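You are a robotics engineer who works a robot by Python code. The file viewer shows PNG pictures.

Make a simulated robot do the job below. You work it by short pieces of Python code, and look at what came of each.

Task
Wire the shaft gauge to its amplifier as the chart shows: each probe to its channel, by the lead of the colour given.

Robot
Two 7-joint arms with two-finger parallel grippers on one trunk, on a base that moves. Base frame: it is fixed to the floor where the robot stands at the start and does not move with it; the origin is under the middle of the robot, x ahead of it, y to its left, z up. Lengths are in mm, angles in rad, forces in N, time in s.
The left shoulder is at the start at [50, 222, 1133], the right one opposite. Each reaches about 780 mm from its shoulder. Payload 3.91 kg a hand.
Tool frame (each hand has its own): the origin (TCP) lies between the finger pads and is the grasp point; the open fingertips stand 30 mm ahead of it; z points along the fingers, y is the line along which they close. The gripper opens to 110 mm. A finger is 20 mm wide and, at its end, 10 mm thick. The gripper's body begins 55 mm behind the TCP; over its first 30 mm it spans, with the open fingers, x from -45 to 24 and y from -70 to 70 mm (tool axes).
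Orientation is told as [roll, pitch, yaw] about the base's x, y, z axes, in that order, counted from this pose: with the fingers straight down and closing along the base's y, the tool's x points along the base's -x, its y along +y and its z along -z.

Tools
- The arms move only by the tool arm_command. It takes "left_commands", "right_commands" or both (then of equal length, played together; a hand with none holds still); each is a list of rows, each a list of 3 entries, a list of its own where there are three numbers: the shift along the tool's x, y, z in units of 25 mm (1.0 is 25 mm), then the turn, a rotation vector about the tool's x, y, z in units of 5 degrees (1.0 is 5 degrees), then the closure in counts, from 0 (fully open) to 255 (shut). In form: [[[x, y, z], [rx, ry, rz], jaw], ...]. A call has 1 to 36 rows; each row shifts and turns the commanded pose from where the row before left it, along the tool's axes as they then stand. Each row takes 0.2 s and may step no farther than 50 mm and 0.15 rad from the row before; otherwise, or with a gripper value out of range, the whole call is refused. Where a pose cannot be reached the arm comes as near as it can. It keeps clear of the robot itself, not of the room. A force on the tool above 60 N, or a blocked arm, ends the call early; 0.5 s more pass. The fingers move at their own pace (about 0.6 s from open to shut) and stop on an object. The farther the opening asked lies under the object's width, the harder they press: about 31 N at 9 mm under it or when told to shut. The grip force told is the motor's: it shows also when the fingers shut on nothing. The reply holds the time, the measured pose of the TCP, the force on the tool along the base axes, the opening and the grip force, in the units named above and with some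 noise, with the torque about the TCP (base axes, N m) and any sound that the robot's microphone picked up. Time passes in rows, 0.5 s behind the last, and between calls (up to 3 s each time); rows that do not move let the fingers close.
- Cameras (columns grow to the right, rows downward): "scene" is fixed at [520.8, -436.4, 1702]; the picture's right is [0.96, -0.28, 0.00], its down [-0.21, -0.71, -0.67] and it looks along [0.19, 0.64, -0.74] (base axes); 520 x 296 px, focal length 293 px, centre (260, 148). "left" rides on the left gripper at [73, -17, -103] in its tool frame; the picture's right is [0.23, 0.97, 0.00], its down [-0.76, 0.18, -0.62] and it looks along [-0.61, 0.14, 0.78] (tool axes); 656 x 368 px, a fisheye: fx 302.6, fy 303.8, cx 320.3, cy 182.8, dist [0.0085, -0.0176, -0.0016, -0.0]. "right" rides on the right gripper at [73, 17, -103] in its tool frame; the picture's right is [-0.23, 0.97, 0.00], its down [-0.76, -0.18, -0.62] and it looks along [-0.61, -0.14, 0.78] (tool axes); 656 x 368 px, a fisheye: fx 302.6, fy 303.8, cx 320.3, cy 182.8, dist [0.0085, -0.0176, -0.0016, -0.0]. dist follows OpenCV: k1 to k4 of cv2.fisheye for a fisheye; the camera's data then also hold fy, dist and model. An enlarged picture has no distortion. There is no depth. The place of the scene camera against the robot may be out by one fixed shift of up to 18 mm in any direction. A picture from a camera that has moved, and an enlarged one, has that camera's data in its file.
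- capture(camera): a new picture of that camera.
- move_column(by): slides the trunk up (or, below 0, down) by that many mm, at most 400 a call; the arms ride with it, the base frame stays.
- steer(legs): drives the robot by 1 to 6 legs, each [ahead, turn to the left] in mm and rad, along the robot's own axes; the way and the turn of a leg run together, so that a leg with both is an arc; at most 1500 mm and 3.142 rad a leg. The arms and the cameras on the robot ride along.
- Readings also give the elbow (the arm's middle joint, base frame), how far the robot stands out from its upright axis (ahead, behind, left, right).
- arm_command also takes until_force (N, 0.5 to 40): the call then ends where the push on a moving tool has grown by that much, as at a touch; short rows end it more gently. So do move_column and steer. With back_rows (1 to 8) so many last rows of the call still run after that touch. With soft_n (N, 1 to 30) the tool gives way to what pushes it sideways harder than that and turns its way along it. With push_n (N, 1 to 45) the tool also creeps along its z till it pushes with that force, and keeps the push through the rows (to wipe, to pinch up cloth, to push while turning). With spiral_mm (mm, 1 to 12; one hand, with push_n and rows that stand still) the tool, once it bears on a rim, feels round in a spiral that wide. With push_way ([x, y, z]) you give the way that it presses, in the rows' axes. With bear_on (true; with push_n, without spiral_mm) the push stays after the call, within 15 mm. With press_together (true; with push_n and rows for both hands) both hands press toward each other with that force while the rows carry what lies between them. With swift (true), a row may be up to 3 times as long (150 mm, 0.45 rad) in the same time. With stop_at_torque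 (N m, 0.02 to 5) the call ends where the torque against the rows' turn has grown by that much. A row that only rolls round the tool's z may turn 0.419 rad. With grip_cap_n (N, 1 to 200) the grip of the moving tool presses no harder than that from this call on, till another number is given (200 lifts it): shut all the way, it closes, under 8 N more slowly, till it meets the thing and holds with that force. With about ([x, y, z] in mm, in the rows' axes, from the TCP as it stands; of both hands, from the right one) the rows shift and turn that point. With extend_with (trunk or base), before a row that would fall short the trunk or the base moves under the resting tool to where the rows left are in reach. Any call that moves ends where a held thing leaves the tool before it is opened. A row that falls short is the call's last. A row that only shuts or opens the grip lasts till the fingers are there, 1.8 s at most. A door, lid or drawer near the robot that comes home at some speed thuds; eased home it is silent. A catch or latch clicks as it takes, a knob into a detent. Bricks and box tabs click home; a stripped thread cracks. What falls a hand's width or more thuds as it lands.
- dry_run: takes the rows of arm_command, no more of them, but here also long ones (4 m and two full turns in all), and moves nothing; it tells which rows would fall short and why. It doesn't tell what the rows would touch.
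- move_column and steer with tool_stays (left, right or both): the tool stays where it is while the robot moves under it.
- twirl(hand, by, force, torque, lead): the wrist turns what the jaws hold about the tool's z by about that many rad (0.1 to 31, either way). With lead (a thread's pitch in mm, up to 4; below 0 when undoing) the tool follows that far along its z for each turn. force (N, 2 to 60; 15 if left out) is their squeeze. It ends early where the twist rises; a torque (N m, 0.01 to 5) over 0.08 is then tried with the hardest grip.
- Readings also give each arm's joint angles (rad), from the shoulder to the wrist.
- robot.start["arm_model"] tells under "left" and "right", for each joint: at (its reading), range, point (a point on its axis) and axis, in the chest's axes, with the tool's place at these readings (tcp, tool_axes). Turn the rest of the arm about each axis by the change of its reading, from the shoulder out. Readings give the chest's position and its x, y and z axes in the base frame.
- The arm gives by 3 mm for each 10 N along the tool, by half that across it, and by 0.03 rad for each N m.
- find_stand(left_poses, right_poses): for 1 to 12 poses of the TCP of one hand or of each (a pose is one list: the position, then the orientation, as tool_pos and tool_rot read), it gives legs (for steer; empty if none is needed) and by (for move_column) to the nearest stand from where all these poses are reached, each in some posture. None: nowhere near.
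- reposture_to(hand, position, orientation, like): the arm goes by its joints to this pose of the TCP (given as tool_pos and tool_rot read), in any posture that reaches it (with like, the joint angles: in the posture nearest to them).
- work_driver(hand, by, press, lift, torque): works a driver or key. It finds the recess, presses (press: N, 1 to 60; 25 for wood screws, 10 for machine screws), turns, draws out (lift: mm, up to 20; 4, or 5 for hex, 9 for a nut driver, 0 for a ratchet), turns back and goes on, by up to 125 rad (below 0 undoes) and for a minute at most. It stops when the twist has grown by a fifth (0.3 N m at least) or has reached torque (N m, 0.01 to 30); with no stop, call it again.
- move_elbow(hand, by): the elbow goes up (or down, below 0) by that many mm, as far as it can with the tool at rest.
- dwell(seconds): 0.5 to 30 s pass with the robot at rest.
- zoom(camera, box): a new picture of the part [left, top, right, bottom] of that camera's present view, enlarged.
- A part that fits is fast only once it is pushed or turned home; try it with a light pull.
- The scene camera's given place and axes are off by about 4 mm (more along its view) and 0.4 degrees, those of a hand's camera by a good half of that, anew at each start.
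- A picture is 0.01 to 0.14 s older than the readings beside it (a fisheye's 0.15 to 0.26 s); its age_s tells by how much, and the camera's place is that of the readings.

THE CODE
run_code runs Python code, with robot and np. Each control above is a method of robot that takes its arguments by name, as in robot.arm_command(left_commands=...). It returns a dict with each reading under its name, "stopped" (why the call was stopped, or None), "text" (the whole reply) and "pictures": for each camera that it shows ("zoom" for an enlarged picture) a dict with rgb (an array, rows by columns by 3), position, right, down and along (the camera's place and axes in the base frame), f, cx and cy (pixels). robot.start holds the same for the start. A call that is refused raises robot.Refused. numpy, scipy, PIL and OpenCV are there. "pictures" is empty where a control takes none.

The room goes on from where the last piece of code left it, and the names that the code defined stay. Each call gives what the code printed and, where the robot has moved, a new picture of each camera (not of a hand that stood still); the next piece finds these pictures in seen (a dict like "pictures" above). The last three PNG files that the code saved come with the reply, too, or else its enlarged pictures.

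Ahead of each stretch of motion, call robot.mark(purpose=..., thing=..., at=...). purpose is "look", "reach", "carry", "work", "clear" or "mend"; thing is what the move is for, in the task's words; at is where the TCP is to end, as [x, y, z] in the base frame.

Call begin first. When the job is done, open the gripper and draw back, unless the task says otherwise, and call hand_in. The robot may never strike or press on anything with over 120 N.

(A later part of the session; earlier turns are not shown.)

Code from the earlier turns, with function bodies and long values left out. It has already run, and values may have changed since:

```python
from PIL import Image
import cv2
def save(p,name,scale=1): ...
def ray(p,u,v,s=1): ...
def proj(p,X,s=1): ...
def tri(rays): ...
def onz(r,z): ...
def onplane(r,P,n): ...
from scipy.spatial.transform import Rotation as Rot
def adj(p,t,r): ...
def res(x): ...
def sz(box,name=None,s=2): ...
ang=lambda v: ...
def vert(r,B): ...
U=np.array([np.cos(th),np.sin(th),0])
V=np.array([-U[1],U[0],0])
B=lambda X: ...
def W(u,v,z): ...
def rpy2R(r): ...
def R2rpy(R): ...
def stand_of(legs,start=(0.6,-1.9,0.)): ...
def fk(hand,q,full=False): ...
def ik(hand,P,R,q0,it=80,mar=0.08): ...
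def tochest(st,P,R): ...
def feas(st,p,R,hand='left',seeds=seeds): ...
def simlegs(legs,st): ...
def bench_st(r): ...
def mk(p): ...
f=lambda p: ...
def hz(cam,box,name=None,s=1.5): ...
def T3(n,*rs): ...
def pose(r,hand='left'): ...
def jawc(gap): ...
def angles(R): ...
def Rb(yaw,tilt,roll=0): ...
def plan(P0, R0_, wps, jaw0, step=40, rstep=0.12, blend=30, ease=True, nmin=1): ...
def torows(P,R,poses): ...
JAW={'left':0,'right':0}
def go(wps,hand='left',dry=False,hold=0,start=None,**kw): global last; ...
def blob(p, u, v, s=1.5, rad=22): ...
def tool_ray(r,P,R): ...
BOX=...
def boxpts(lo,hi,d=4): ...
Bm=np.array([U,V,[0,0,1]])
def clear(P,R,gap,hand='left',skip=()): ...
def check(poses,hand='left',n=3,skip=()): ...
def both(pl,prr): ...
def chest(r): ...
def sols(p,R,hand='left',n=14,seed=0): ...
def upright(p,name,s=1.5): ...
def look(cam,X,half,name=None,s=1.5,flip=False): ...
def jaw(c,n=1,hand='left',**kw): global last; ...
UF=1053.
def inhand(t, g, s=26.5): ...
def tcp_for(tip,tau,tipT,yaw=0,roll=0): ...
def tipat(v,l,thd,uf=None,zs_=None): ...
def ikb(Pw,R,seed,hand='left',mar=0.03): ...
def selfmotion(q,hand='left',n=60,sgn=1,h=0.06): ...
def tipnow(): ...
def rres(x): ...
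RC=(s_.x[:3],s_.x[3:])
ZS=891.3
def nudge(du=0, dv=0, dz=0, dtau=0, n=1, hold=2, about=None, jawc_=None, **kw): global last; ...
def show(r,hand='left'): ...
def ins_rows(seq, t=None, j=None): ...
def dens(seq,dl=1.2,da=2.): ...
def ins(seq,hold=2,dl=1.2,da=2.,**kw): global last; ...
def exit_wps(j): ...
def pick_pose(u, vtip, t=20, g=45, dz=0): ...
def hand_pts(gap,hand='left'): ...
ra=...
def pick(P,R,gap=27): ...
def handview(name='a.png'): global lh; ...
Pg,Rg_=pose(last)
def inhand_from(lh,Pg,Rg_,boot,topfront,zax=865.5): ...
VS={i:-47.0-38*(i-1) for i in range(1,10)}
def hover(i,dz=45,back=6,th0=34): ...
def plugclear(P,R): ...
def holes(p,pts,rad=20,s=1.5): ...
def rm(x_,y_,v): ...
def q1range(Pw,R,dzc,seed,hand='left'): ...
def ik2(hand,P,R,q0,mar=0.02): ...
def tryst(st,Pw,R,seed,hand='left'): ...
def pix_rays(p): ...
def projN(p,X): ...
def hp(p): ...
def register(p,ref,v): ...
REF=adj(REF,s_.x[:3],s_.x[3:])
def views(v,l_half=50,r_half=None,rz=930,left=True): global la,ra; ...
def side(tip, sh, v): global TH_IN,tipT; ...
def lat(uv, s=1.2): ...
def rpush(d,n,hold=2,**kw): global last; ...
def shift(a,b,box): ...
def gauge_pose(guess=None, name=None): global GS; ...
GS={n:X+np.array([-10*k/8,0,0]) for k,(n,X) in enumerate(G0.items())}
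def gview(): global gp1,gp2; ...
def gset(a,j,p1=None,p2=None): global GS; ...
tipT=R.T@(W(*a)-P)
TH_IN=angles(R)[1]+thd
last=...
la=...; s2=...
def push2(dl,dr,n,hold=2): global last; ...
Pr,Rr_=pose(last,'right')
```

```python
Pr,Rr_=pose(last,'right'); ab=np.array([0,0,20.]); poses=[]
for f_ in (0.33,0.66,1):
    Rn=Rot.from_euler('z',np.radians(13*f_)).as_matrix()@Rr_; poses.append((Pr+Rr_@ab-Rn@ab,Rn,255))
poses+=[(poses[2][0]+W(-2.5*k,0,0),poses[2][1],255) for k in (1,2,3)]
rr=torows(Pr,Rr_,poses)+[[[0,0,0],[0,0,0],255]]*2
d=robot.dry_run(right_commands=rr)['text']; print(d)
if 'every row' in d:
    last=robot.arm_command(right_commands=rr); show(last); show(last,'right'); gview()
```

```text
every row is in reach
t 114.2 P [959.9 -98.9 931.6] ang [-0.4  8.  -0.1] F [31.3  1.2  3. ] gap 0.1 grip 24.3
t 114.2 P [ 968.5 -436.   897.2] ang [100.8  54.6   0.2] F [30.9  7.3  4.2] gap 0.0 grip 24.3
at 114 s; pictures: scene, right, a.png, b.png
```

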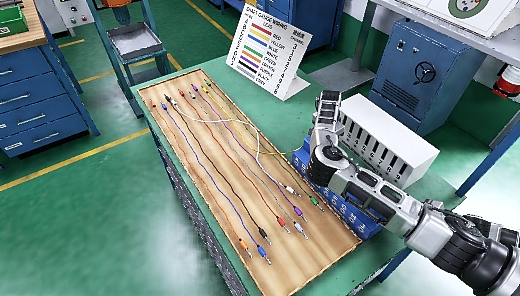

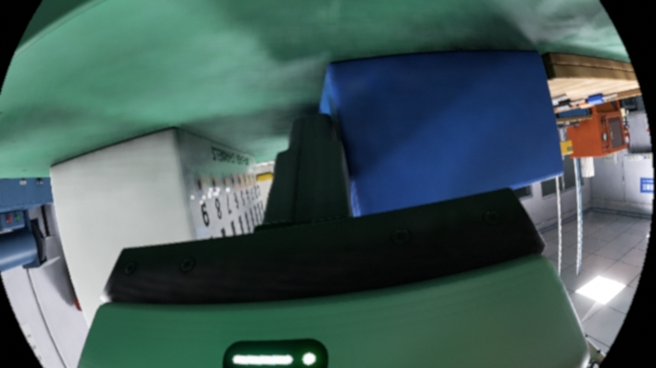

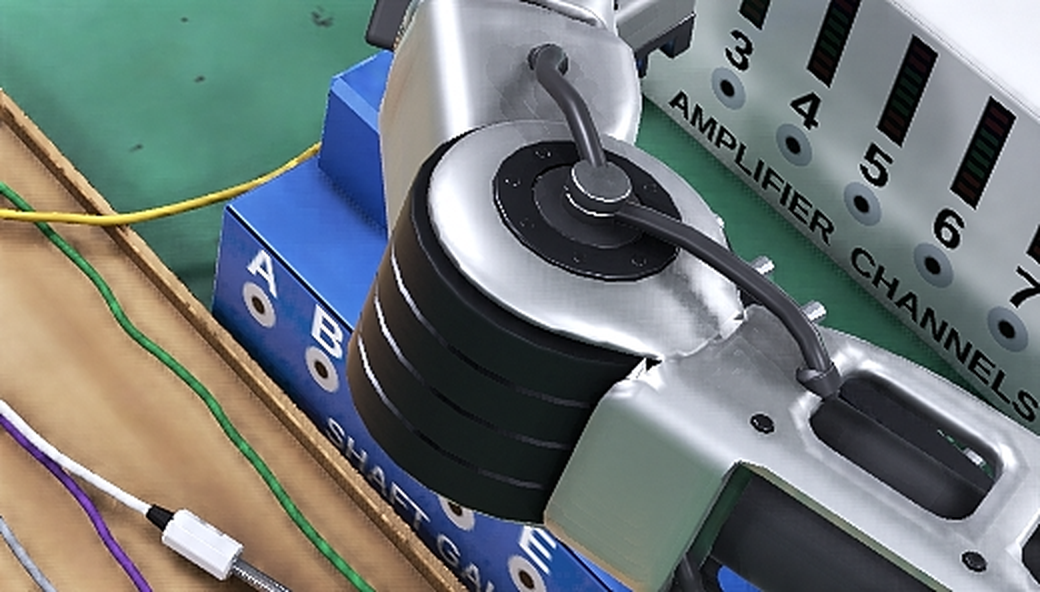

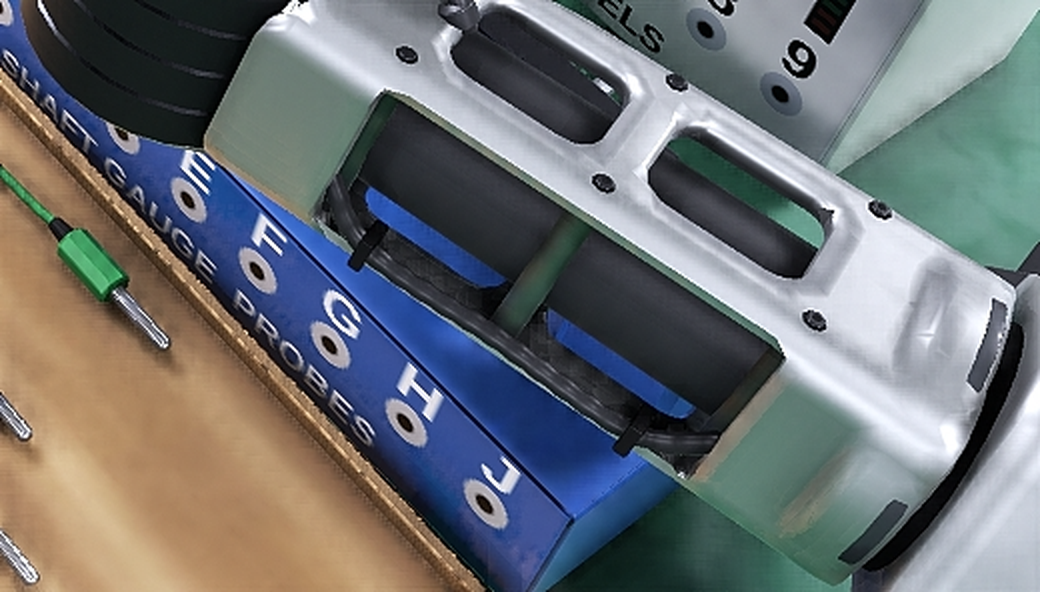

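```python
gset((259,304),(483,502))
dJ=-45.5-(GS['J'][0]-862.5); print(dJ)
rpush((dJ-1,0,0),3)
gview()
```

```text
A [ 817.4 -105.3  891. ] J [ 820.9 -409.5  891. ] moved A [-46.5  -5.3   0. ] J [-41.6  -5.6   0. ] centre [-44.1  -4.4   0. ] turn 0.9
-3.8720597812208553
t 115.3 P [ 967.7 -436.8  896.9] ang [100.6  54.4   0.2] F [33.9  5.3  4.4] gap 0.0 grip 24.3
   T [-0.16, 0.27, -0.26]
at 115 s; pictures: scene, a.png, b.png
```

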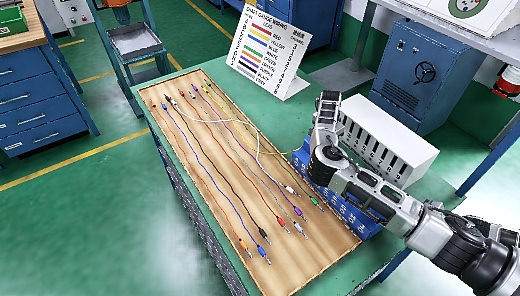

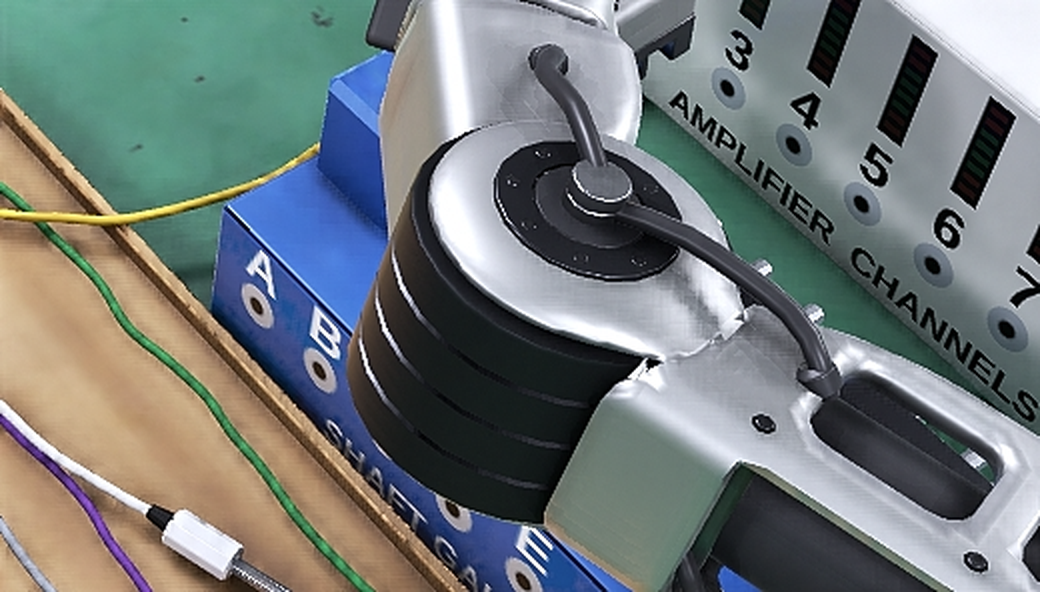

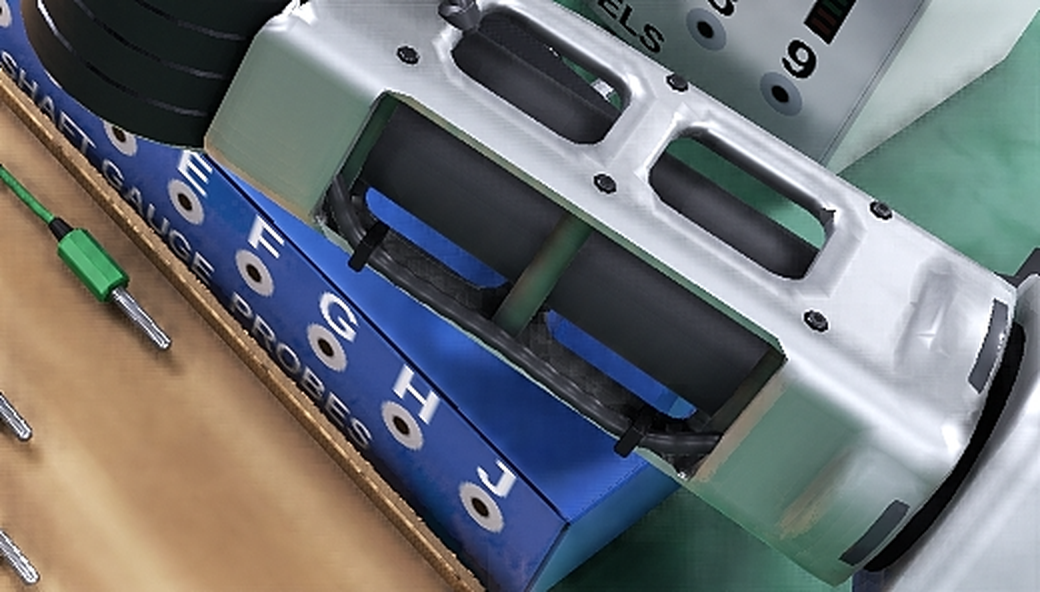

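```python
gset((258,305),(479,505))
robot.mark(purpose='clear',thing='shaft gauge',at=list(W(975,-97,1035)))
push2((34,0,6),(38,-6,4),4,hold=0)
for k_ in ('gauge','blkR','blkL','bar','probes','shaft'):
    lo,hi=BOX[k_]; BOX[k_]=([lo[0]-45.5,lo[1]-5,lo[2]],[hi[0]-45,hi[1]-4,hi[2]])
wt=B(onz(ray(s2,645,445,2),865.5)); wb=B(onz(ray(s2,517,363,2),865.5)); print(wt,wb,np.linalg.norm(wt-wb),np.degrees(np.arctan2(*(wt-wb)[[1,0]])))
```

```text
A [ 816.5 -105.6  891. ] J [ 818.8 -409.5  891. ] moved A [-47.4  -5.6   0. ] J [-43.7  -5.6   0. ] centre [-45.6  -4.8   0. ] turn 0.7
t 116.6 P [976.1 -94.6 935.1] ang [ 0.3  6.4 -0. ] F [ 1.1 -0.1  0.1] gap 0.1 grip 24.6
t 116.6 P [ 979.2 -442.2  901.6] ang [102.9  54.9   0.1] F [-0.6 -0.8  0. ] gap 0.0 grip 24.3
[ 757.6 -209.6  865.5] [ 737.5 -146.4  865.5] 66.37492612253337 -72.36503719683758
at 117 s; pictures: scene, right, left
```

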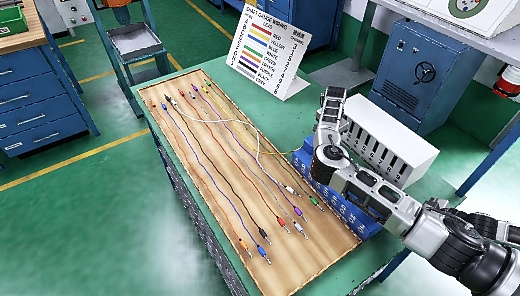

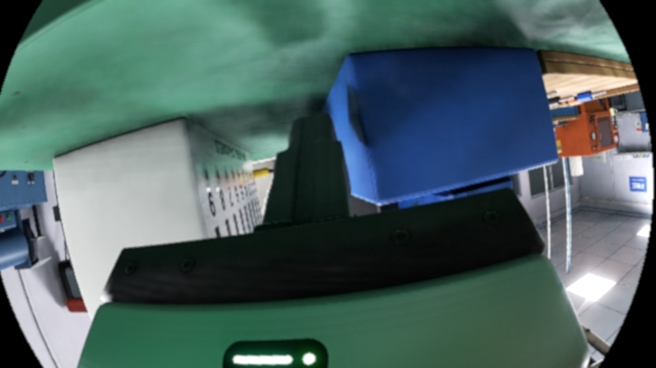

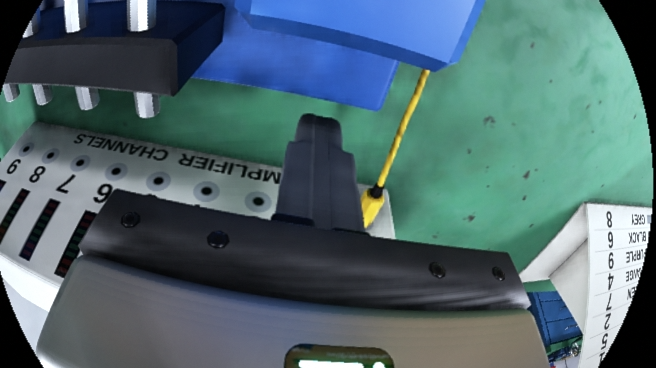

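```python
TP=20.; GP=46.
def pick_pose2(tip,yaw,t=None,g=None,dz=0,side_=0,floor=858.5):
    t=TP if t is None else t; g=GP if g is None else g
    d=np.array([np.cos(np.radians(yaw)),np.sin(np.radians(yaw))]); n=np.array([-d[1],d[0]])
    h=30*np.cos(np.radians(t))+10*np.sin(np.radians(t))+0.2
    p=np.array(tip[:2])-d*(g+(h-7)*np.tan(np.radians(t)))+n*side_
    return W(p[0],p[1],floor+h+dz),Rb(yaw,t)
jo=jawc(25)
Pp,Rpk=pick_pose2((757.6,-209.6),-72.4)
wl=[(W(975,-97,1040),Rb(0,8),255),(W(800,-125,1040),Rb(-50,15),jo),(Pp+W(0,4,70),Rpk,jo),(Pp+W(0,0,24),Rpk,jo)]
pl=plan(*pose(last),wl,255); check(pl); print(clear(Pp,Rpk,25)[:4])
wr=[(W(1000,-475,925),Rb(96,60),200),(W(1018,-485,951),Rb(90,65),0)]
prr=plan(*pose(last,'right'),wr,255,step=15); check(prr,'right')
rl,rr=both(pl,prr); z0=[[0,0,0],[0,0,0]]
rl+=[z0+[jo]]*2; rr+=[z0+[0]]*2
d=robot.dry_run(left_commands=rl,right_commands=rr)['text']; print(d)
def plugview(tip,yaw,name='a.png',zax=865.5):
    global la
    d=np.array([np.cos(np.radians(yaw)),np.sin(np.radians(yaw))]); m=np.array(tip[:2])-d*36
    la=look('left',W(m[0],m[1],zax),72,name,s=1.2); b=np.array(tip[:2])-d*67
    print('expect tip',proj(la,W(tip[0],tip[1],zax),1.2),'boot',proj(la,W(b[0],b[1],zax),1.2))
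if 'every row' in d:
    robot.mark(purpose='reach',thing='white lead',at=list(Pp))
    last=robot.arm_command(left_commands=rl,right_commands=rr); JAW['left']=jo; JAW['right']=0; show(last); show(last,'right')
    plugview((757.6,-209.6),-72.4)
```

```text
clear [(19.1, 0, ('finger', 'gauge')), (23.2, 15, ('finger', 'tray')), (29.3, 7, ('finger', 'blkL'))]
[(-0.8, 'finger', 'tray'), (5.7, 'finger', 'table'), (32.4, 'body', 'gauge'), (37.6, 'finger', 'rimB')]
clear [(14.6, 0, ('finger', 'gauge')), (27.1, 0, ('finger', 'table')), (47.7, 6, ('finger', 'blkR'))]
every row is in reach
t 120.3 P [ 743.3 -157.3  917.6] ang [-72.4  19.8  -0.3] F [-0.7 -0.6 -1.8] gap 24.9 grip 0.0
t 120.3 P [1017.9 -486.1  950.4] ang [90.7 65.2 -0.5] F [ 0.7 -0.2 -0.2] gap 110.1 grip 0.1
expect tip [337.7 612.6] boot [461.2 196.7]
at 120 s; pictures: scene, right, left, a.png
```

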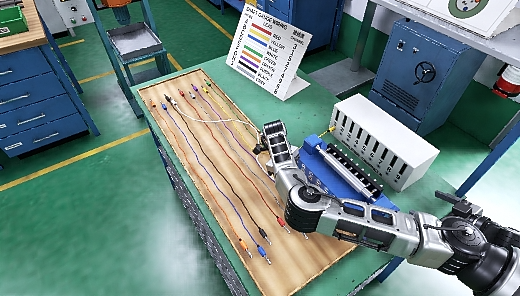

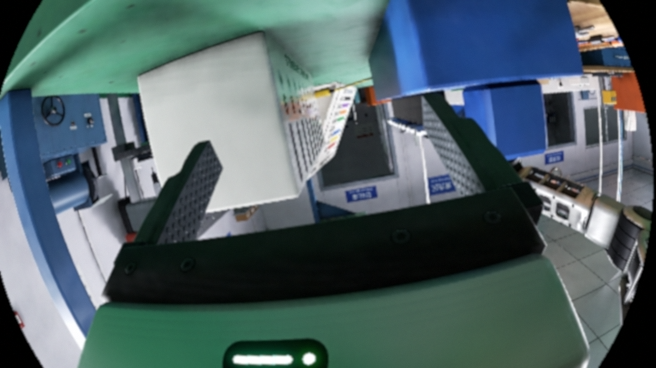

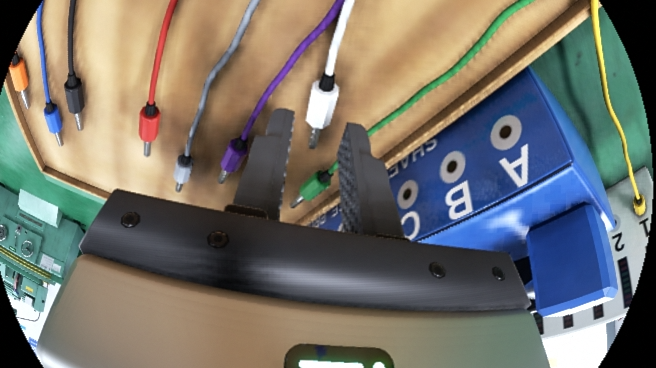

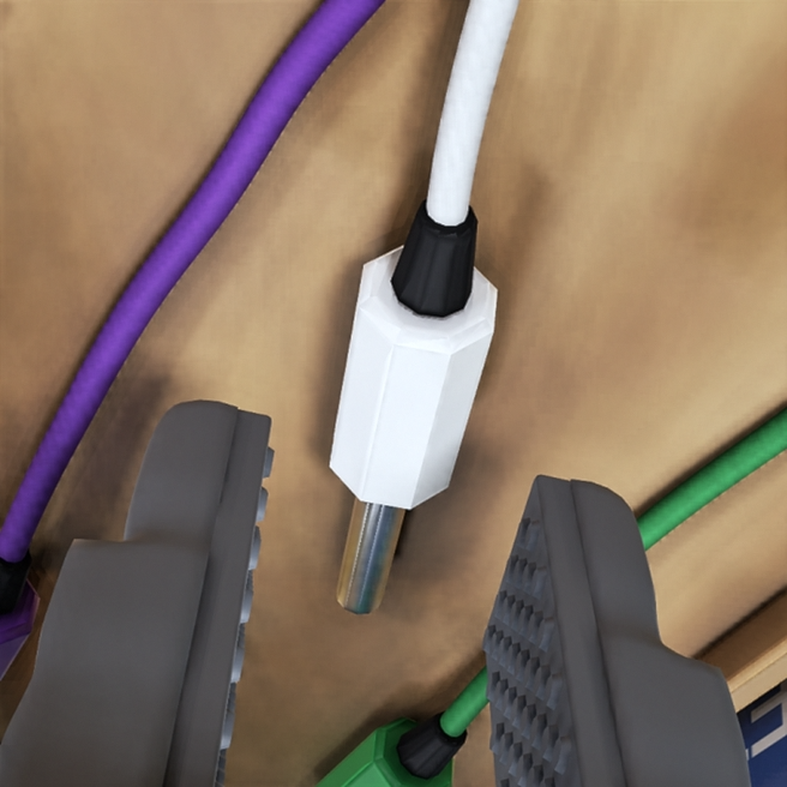

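```python
def locate(tip,boot,s=1.2,zax=865.5):
    a=B(onz(ray(la,*tip,s),zax))[:2]; b=B(onz(ray(la,*boot,s),zax))[:2]; L=np.linalg.norm(a-b); d=(a-b)/L
    yaw=np.degrees(np.arctan2(d[1],d[0])); tp=b+d*67+0.3*np.array([-d[1],d[0]]); print('tip',tp,'yaw',round(yaw,1),'len',round(L,1)); return tp,yaw
def grab(tp,yaw,gap=24,**kw):
    global Pg,Rg_,tipT,TH_IN
    P,R=pick_pose2(tp,yaw,**kw); pick(P,R,gap); Pg,Rg_=pose(last)
    tipT=Rg_.T@(W(tp[0],tp[1],kw.get('floor',858.5)+7)-Pg); tipT[1]=0; TH_IN=angles(Rg_)[1]; print('tipT',tipT,TH_IN)
    global lh
    lh=look('left',Pg+Rg_@np.array([0,0,26.]),72,'a.png',s=1.2)
tp,yaw=locate((359,603),(449,211))
grab(tp,yaw)
```

```text
tip [ 760.9 -210.4] yaw -69.6 len 62.3
t 121.3 P [ 739.3 -158.7  892.6] ang [-69.6  20.2   0. ] F [-0.  -0.8  0.2] gap 24.9 grip 0.0
t 122.4 P [ 738.6 -158.6  894. ] ang [-69.6  20.3   0. ] F [ 1.1 -0.5  0.7] gap 24.8 grip 0.1
    ["stopped in row 3 (left hand): the force on the tool changed by as much as was asked; the commanded pose now lies on the row's line, as far along as the tool got"]
t 123.1 P [ 738.  -158.6  891.8] ang [-69.5  20.    0.2] F [-1.9 -0.4  2.8] gap 13.1 grip 31.0
tipT [-44.2   0.   44.1] 19.99622705006574
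at 123 s; pictures: scene, left, a.png
```

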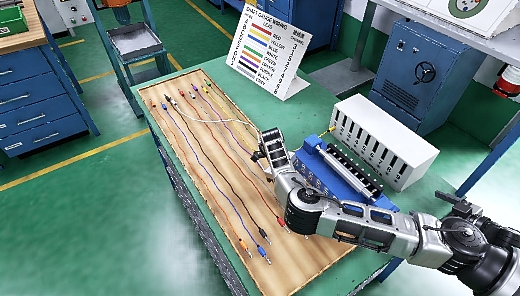

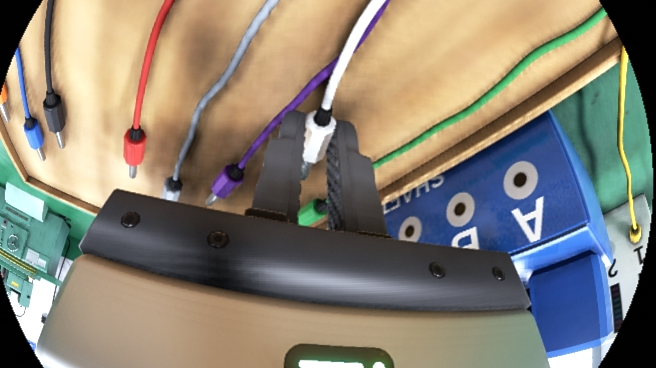

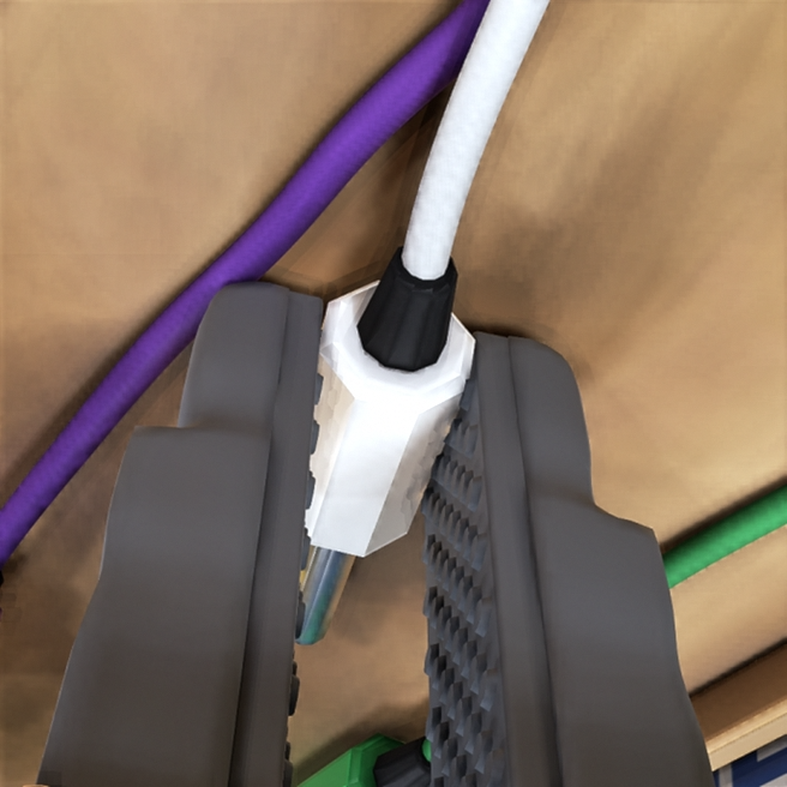

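```python
def plugclear(P,R,L=97):
    a=R@np.array([-np.cos(np.radians(TH_IN)),0,np.sin(np.radians(TH_IN))]); tp=P+R@tipT
    s=np.linspace(3,L,48); X=(tp-np.outer(s,a))@Bm.T; r=np.where(s<29,3,np.where(s<57,7,3)); out=[]
    for bn,(lo,hi) in BOX.items():
        q=np.maximum(np.array(lo)-X,X-np.array(hi)); d=np.linalg.norm(np.maximum(q,0),axis=1)+np.minimum(q.max(1),0)-r
        out.append((round(float(d.min()),1),bn))
    return min(out)
TH0=20
def carry_amp(i,col,via=None,run=True):
    v=VS[i]; Ph,Rh=hover(i,dz=20,back=8,th0=TH0); hb=B(Ph); P,R=pose(last); b=B(P); an=angles(R)
    wl=[(W(b[0],b[1]+6,b[2]+45),Rb(an[0],an[1]-3),255),
        (W(min(b[0]+70,770),(b[1]+v)/2+20,1035),Rb(an[0]/2,10),255),(W(880,v+5,1062),Rb(-4,2),255),(W(hb[0]-4,v,1050),Rh,255)]
    if via is not None: wl[1]=via
    pl=plan(P,R,wl,255); pl2=pl+plan(pl[-1][0],pl[-1][1],[(Ph,Rh,255)],255)
    check(pl2[1:]); print('plug',sorted(plugclear(p[0],p[1]) for p in pl2[2:])[:3])
    pl2+=[(*tcp_for(tipat(v,l,a),TH_IN-a,tipT),255) for l,a in [(0,TH0),(8,10),(18,3),(30,1)]]
    d=robot.dry_run(left_commands=torows(P,R,pl2)[:36])['text']; print(len(pl2),d)
    if 'every row' not in d or not run: return
    robot.mark(purpose='carry',thing=f'{col} lead to channel {i}',at=list(tcp_for(tipat(v,28,0),TH_IN,tipT)[0]))
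    go(wl); go([(Ph,Rh,255)],step=28,hold=2); print(last['left_joint angles'],'tip',tipnow())
    views(v)
def views(v,l_half=50,r_half=None,rz=925,left=True):
    global la,ra
    if left: la=look('left',W(UF,v,ZS+4),l_half,'a.png',s=1.0)
    if r_half is None: r_half=float(np.clip(302*75/(v+610),38,90))
    ra=adj(look('right',W(1005,v,rz),r_half,None,flip=True),*RC)
    ra,best=register(ra,REF,v)
    im=np.ascontiguousarray(cv2.resize(np.asarray(ra['rgb'],np.uint8),None,fx=1.5,fy=1.5,interpolation=cv2.INTER_LANCZOS4))
    for z_ in (ZS+4,ZS-4): cv2.circle(im,tuple(proj(ra,W(UF,v,z_),1.5).astype(int).tolist()),2,(255,0,0),-1)
    Image.fromarray(im[150:850]).save('b.png')
    o=np.array([0,150])
    print('reg',np.round(best,2),'right: tip',proj(ra,W(*tipnow()),1.5)-o,'hole',proj(ra,W(UF,v,ZS),1.5)-o,'px/mm',round(1.5*ra['f']/(v+610),1),'| left hole',proj(la,W(UF+1.5,v,ZS),1.0))
def rm(x_,y_,v): return B(onplane(ray(ra,x_,y_+150,1.5),W(0,v,0),V))
carry_amp(2,'white')
```

```text
clear [(24.0, 18, ('side', 'amp')), (35.0, 18, ('body', 'amp')), (40.8, 18, ('finger', 'gauge'))]
plug [(7.8, 'amp'), (8.4, 'amp'), (9.5, 'amp')]
24 every row is in reach
t 126.7 P [ 998.1  -86.4 1050.9] ang [-0.3  0.1 -0.2] F [0.  0.4 0.2] gap 13.1 grip 30.9
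t 128.3 P [997.2 -83.4 956.5] ang [ 0.2  0.1 -0. ] F [ 0.3 -0.1  0.5] gap 13.1 grip 30.8
[0.873, 1.419, -0.649, 0.993, 1.363, -1.707, -0.721] tip [1041.4  -83.3  912.5]
reg [  0.9  -1.  -11. ] right: tip [768.3 336.4] hole [866.  455.1] px/mm 6.0 | left hole [331.9 316.5]
at 128 s; pictures: scene, left, a.png, b.png
```

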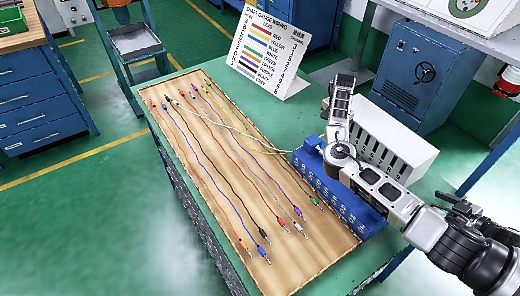

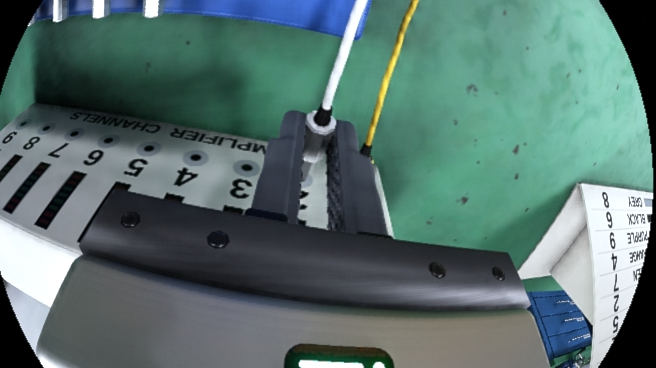

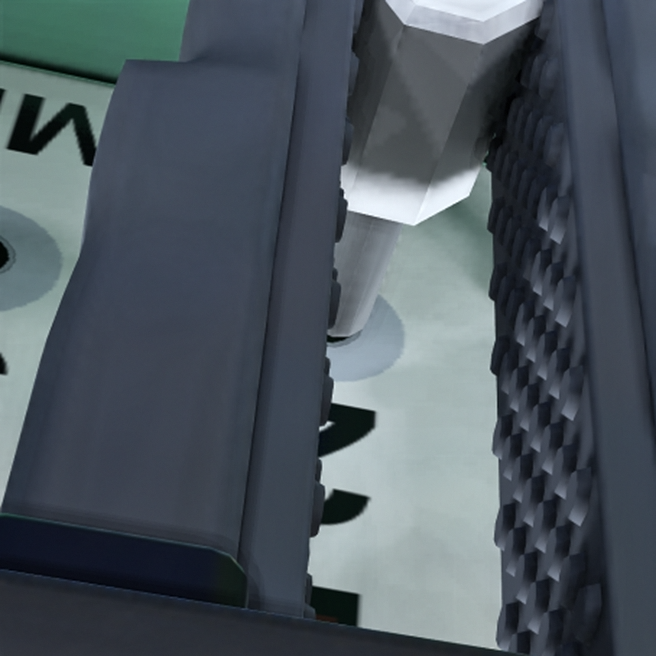

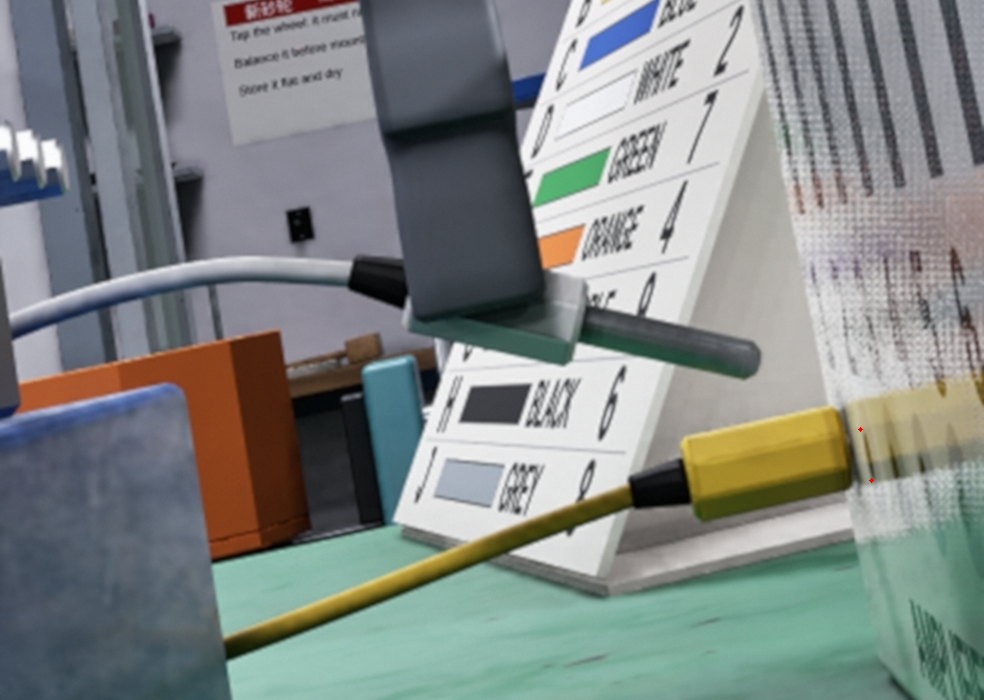

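```python
def lat(uv,s=1.0):
    P,R=pose(last); X=onplane(ray(la,*uv,s),W(UF+1.5,0,0),U); y=(R.T@(X-P))[1]+0.5; print('hole',B(X),'dv',round(y,1)); return y
def tomouth(i,tip,sh,hole,th1=15,l=3.):
    a,thd=side(tip,sh,VS[i]); dv=lat(hole)
    nudge(du=UF-l*np.cos(np.radians(th1))-a[0],dv=dv,dz=ZS+l*np.sin(np.radians(th1))-a[2],dtau=thd-th1,n=4,hold=2,until_force=5)
    views(VS[i])
tomouth(2,(760,361),(581,320),(331,322))
```

```text
tip [1039.2  -85.   909. ] pitch 24.1 t 24.2 tipT [-42.    0.   47.5]
hole [1054.5  -85.   892.3] dv -1.3
t 129.9 P [1001.7  -85.   932. ] ang [0.2 9.1 0.2] F [ 0.8  0.1 -1.2] gap 13.1 grip 31.1
   tip [1050.6  -84.7  891.7] T [-0.01, 0.01, -0.05]
reg [  0.9   0.  -11. ] right: tip [852.3 455.6] hole [867.5 455. ] px/mm 6.0 | left hole [332.3 307.1]
at 130 s; pictures: scene, left, a.png, b.png
```

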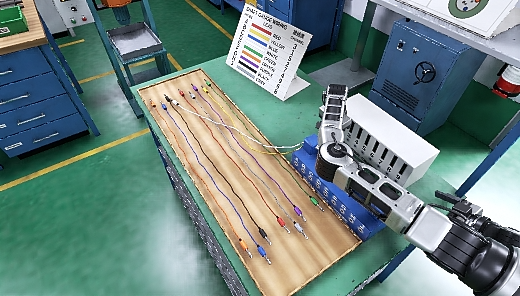

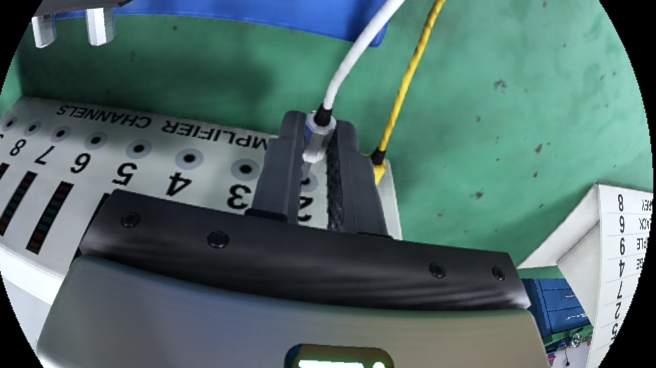

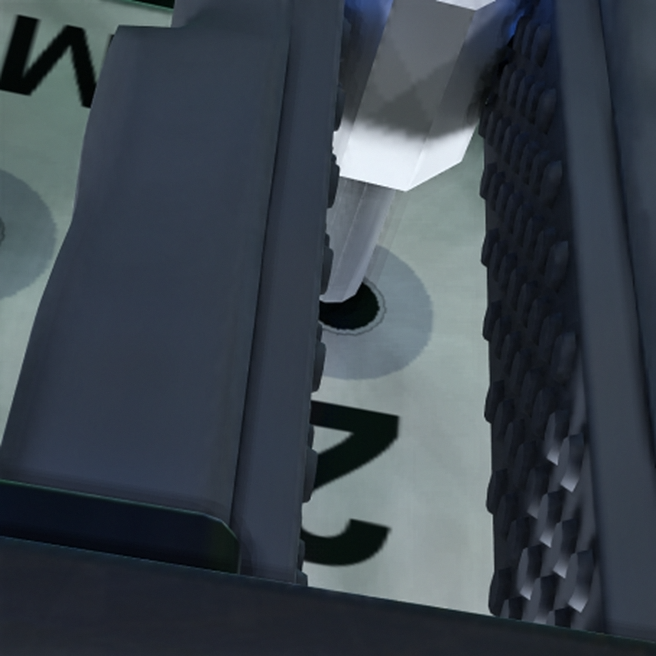

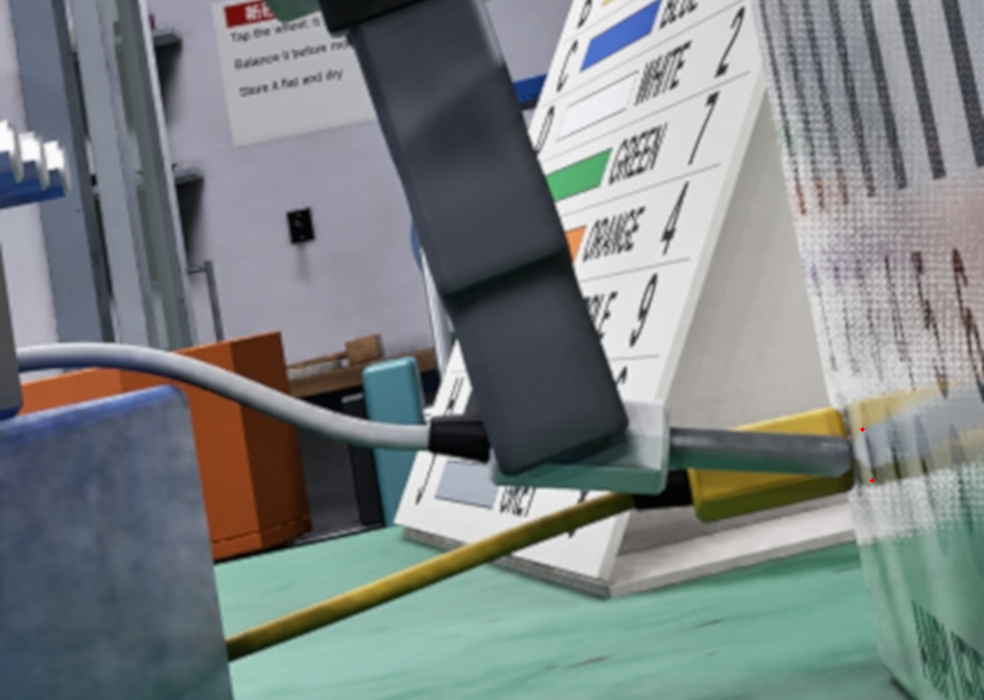

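```python
def ins(seq,hold=2,dl=1.5,da=2.,dv=0,dz=0,pull=0,**kw):
    # seq of (depth, plug pitch, hand tilt); dv, dz: corrections made over the first rows
    global last
    aT=np.array([-np.cos(np.radians(TH_IN)),0,np.sin(np.radians(TH_IN))]); G=tipT-49*aT
    pts=[np.array(seq[0],float)]
    for a,b in zip(seq,seq[1:]):
        a=np.array(a,float); b=np.array(b,float); n=int(max(1,np.ceil(max(abs(b[0]-a[0])/dl,abs(b[1]-a[1])/da))))
        pts+=[a+(b-a)*i/n for i in range(1,n+1)]
    ps=[]
    for k,(l,a,tau) in enumerate(pts):
        R=Rb(0,tau); X=W(*tipat(0,l-49,a))+W(0,dv,dz)*min(1,k/1.)
        ps.append((X-R@G,R,JAW['left']))
    rows=torows(ps[0][0],ps[0][1],ps[1:])+[[[0,0,0],[0,0,0],JAW['left']]]*hold
    last=robot.arm_command(left_commands=rows,**kw); show(last); print('   tip',tipnow(),'T',np.round(Bm@np.array(last['left_wrist_torque']),2).tolist(),len(rows))
a,thd=side((850,457),(667,445),VS[2]); tau=angles(pose(last)[1])[1]
robot.mark(purpose='work',thing='white lead into channel 2',at=list(tcp_for(tipat(VS[2],29,0),17.5,tipT)[0]))
ins([(-2.8,thd,tau),(4,13,tau+2),(8,8,16),(13,4,17.5),(19,1.5,17.5)],dv=0.9,dz=0.5,until_force=14)
views(VS[2])
```

```text
tip [1050.2  -85.   891.6] pitch 15.4 t 24.5 tipT [-41.5   0.   47.6]
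t 133.7 P [1015.4  -82.6  920.7] ang [-0.2 17.6  0.1] F [-6.4 -2.1  5.1] gap 13.0 grip 31.2
   tip [1069.4  -82.8  887.9] T [-0.06, -0.13, -0.1] 18
reg [  0.9   6.  -10. ] right: tip [977.6 454.4] hole [876.3 455.6] px/mm 6.0 | left hole [332.  304.9]
at 134 s; pictures: scene, left, a.png, b.png
```

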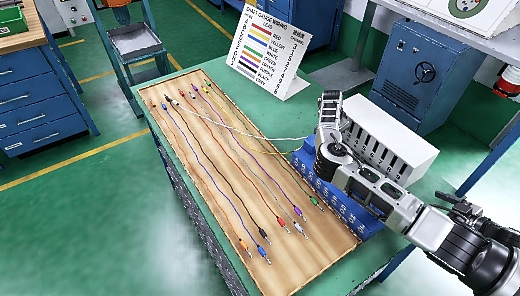

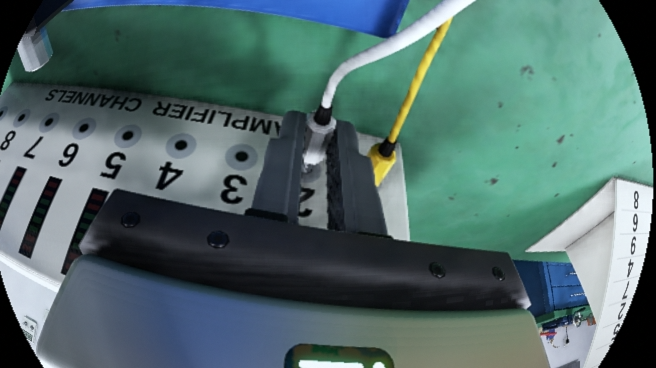

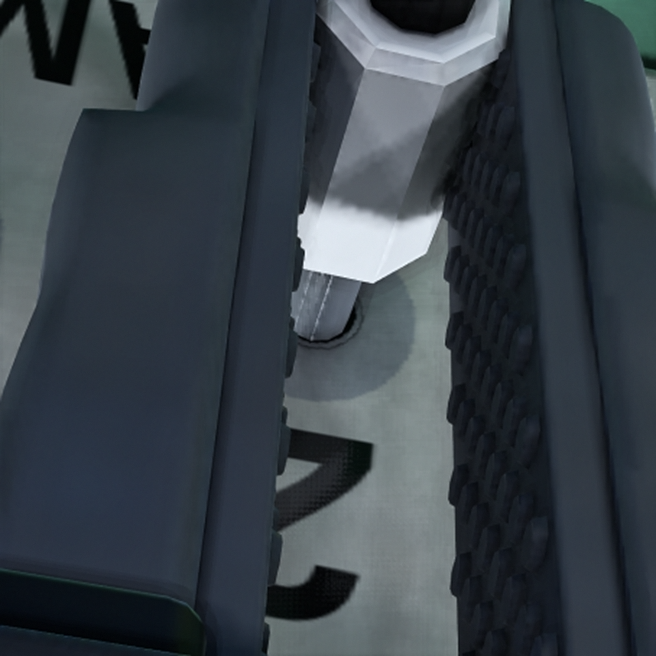

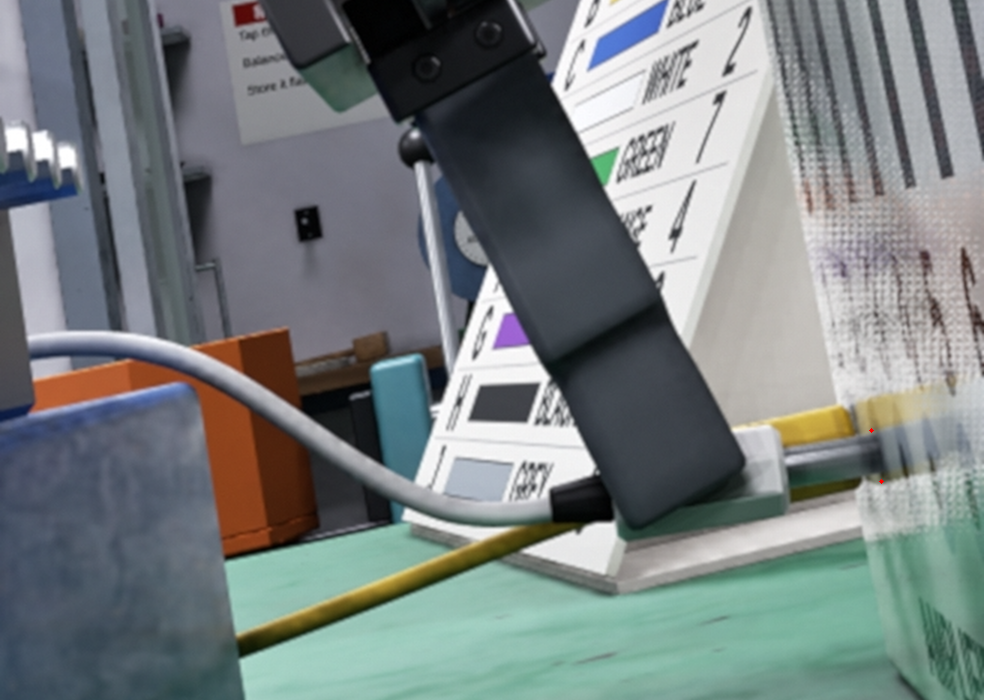

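```python
import inspect
robot.mark(purpose='work',thing='white lead into channel 2',at=list(W(1030,-83,921)))
nudge(du=19.5,dv=-0.5,dz=1,n=12,hold=0,until_force=14)
```

```text
t 136.7 P [1029.8  -82.4  918.6] ang [-0.5 17.3 -0.1] F [-2.1 -0.3 -0.5] gap 13.0 grip 30.9
    ['heard: snap', "stopped in row 12 (left hand): the force on the tool changed by as much as was asked; the commanded pose now lies on the row's line, as far along as the tool got"]
   tip [1083.5  -82.9  885.5] T [-0.07, -0.09, -0.12]
at 137 s; pictures: scene, left
```

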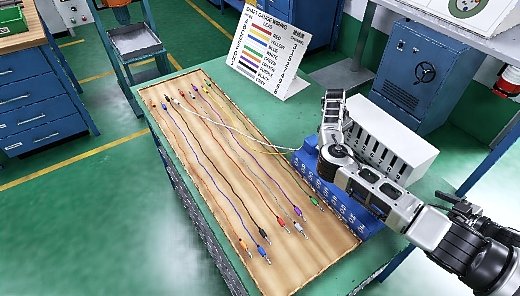

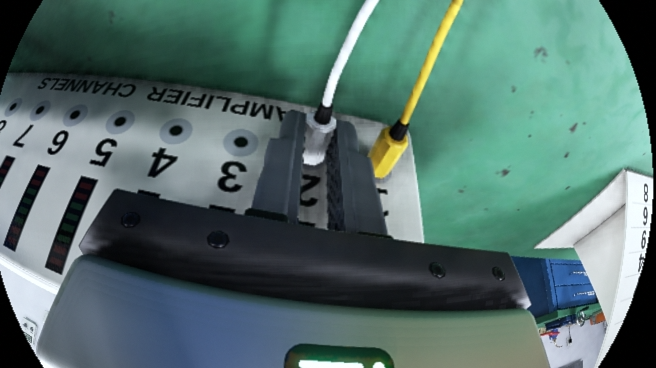

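```python
nudge(du=-3,n=2)
views(VS[2])
```

```text
t 137.7 P [1029.5  -82.9  918.3] ang [ 0.1 17.7  0.1] F [3.1 2.6 0.5] gap 13.0 grip 31.5
   tip [1083.5  -82.7  885.6] T [0.01, -0.11, 0.01]
reg [  0.9   5.  -14. ] right: tip [1063.1  443.8] hole [874.9 449.4] px/mm 6.0 | left hole [331.3 308.4]
at 138 s; pictures: scene, a.png, b.png
```

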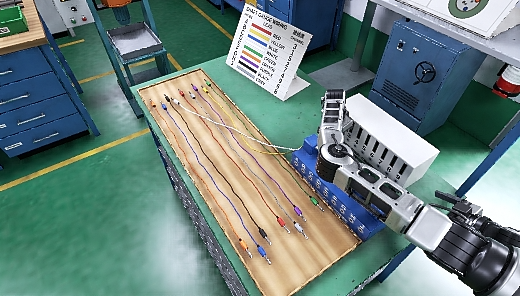

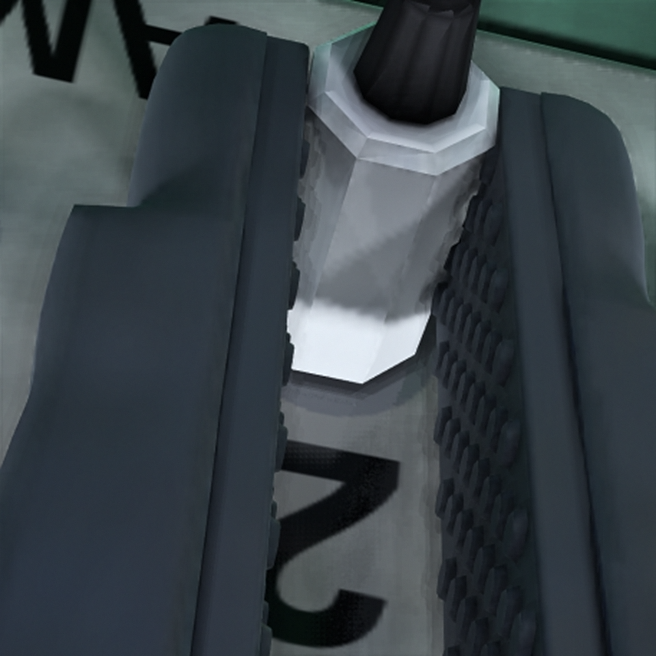

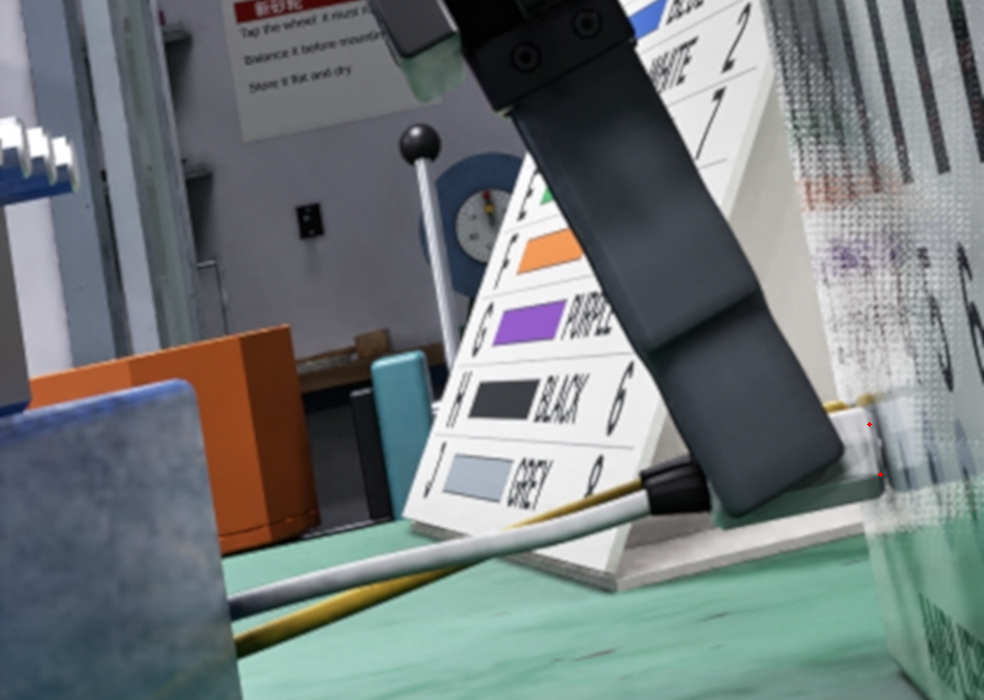

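```python
print(TP,GP)
tT=np.array([-41.5,0,47.6])
P,R=pick_pose2((648,-291),-90); print(B(P)); tT=R.T@(W(648,-291,865.5)-P); print(tT)
for i in (3,4,6,8,9):
    for a in (6,8,10,12,15):
        Pq,Rq=tcp_for(tipat(VS[i],-5,a),20-a,tT); print(i,a,clear(Pq,Rq,13)[:2])
def to_pick(tip,yaw,gap=24,mid=None,h=24):
    Pp,Rp=pick_pose2(tip,yaw); pb=B(Pp); j=jawc(gap)
    P,R=pose(last); b=B(P)
    wl=exit_wps(j)+[(W(870,b[1]-15,1060),Rb(yaw*0.1,6),j),(W(min(pb[0]+60,770),(b[1]+pb[1])/2,1030),Rb(yaw*0.55,12),j),(Pp+W(0,4,h+40),Rp,j),(Pp+W(0,0,h),Rp,j)]
    if mid is not None: wl[3]=mid
    return wl
wl=to_pick((648,-291),-90)
JAW0=JAW['left']; JAW['left']=jawc(24)
check(plan(*pose(last),wl,jawc(24))[2:]); go(wl,dry=True); JAW['left']=JAW0
```

```text
20.0 46.0
[ 648.  -236.   890.3]
[-43.2  -0.   42.1]
3 6 [(14.0, 'cam', 'blkL'), (15.0, 'body', 'probes')]
3 8 [(19.2, 'body', 'probes'), (19.6, 'cam', 'blkL')]
3 10 [(22.0, 'side', 'amp'), (23.3, 'body', 'probes')]
3 12 [(18.6, 'side', 'amp'), (27.6, 'body', 'probes')]
3 15 [(13.4, 'side', 'amp'), (33.4, 'body', 'amp')]
4 6 [(15.0, 'body', 'probes'), (19.9, 'cam', 'shaft')]
4 8 [(19.2, 'body', 'probes'), (25.5, 'side', 'amp')]
4 10 [(22.0, 'side', 'amp'), (23.3, 'body', 'probes')]
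4 12 [(18.6, 'side', 'amp'), (27.6, 'body', 'probes')]
4 15 [(13.4, 'side', 'amp'), (33.4, 'body', 'amp')]
6 6 [(15.0, 'body', 'probes'), (19.9, 'cam', 'shaft')]
6 8 [(19.2, 'body', 'probes'), (25.5, 'side', 'amp')]
6 10 [(22.0, 'side', 'amp'), (23.3, 'body', 'probes')]
6 12 [(18.6, 'side', 'amp'), (27.6, 'body', 'probes')]
6 15 [(13.4, 'side', 'amp'), (33.4, 'body', 'amp')]
8 6 [(15.0, 'body', 'probes'), (19.9, 'cam', 'shaft')]
8 8 [(19.2, 'body', 'probes'), (25.5, 'side', 'amp')]
8 10 [(22.0, 'side', 'amp'), (23.3, 'body', 'probes')]
8 12 [(18.6, 'side', 'amp'), (27.6, 'body', 'probes')]
8 15 [(13.4, 'side', 'amp'), (33.4, 'body', 'amp')]
9 6 [(15.0, 'body', 'probes'), (16.0, 'cam', 'blkR')]
9 8 [(19.2, 'body', 'probes'), (21.2, 'cam', 'blkR')]
9 10 [(22.0, 'side', 'amp'), (23.3, 'body', 'probes')]
9 12 [(18.6, 'side', 'amp'), (27.6, 'body', 'probes')]
9 15 [(13.4, 'side', 'amp'), (33.4, 'body', 'amp')]
clear [(15.8, 0, ('finger', 'amp')), (23.2, 19, ('finger', 'tray')), (29.7, 19, ('finger', 'table'))]
22 every row is in reach
at 138 s; pictures: scene
```

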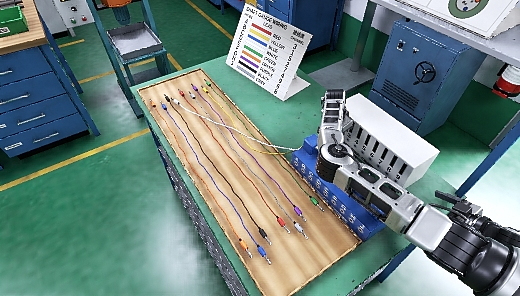

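```python
robot.mark(purpose='clear',thing='white lead in channel 2',at=list(W(1020,-83,1040)))
jaw(jawc(24),1)
wl=to_pick((648,-291),-90)
robot.mark(purpose='reach',thing='red lead, amplifier end',at=list(pick_pose2((648,-291),-90)[0]))
go(wl,hold=2); print(last['left_joint angles'])
plugview((648,-291),-90)
```

```text
t 138.3 P [1027.1  -84.2  918.8] ang [ 0.1 17.7  0.1] F [-0.   0.2 -0.2] gap 24.0 grip 0.0
t 143.2 P [ 648.5 -234.9  913.7] ang [-90.1  20.1   0.1] F [-0.   0.9  0.1] gap 24.0 grip 0.0
[1.482, 2.452, -1.735, 1.541, 1.787, -1.676, -2.742]
expect tip [333.9 610. ] boot [463.1 196.7]
at 143 s; pictures: scene, left, a.png
```

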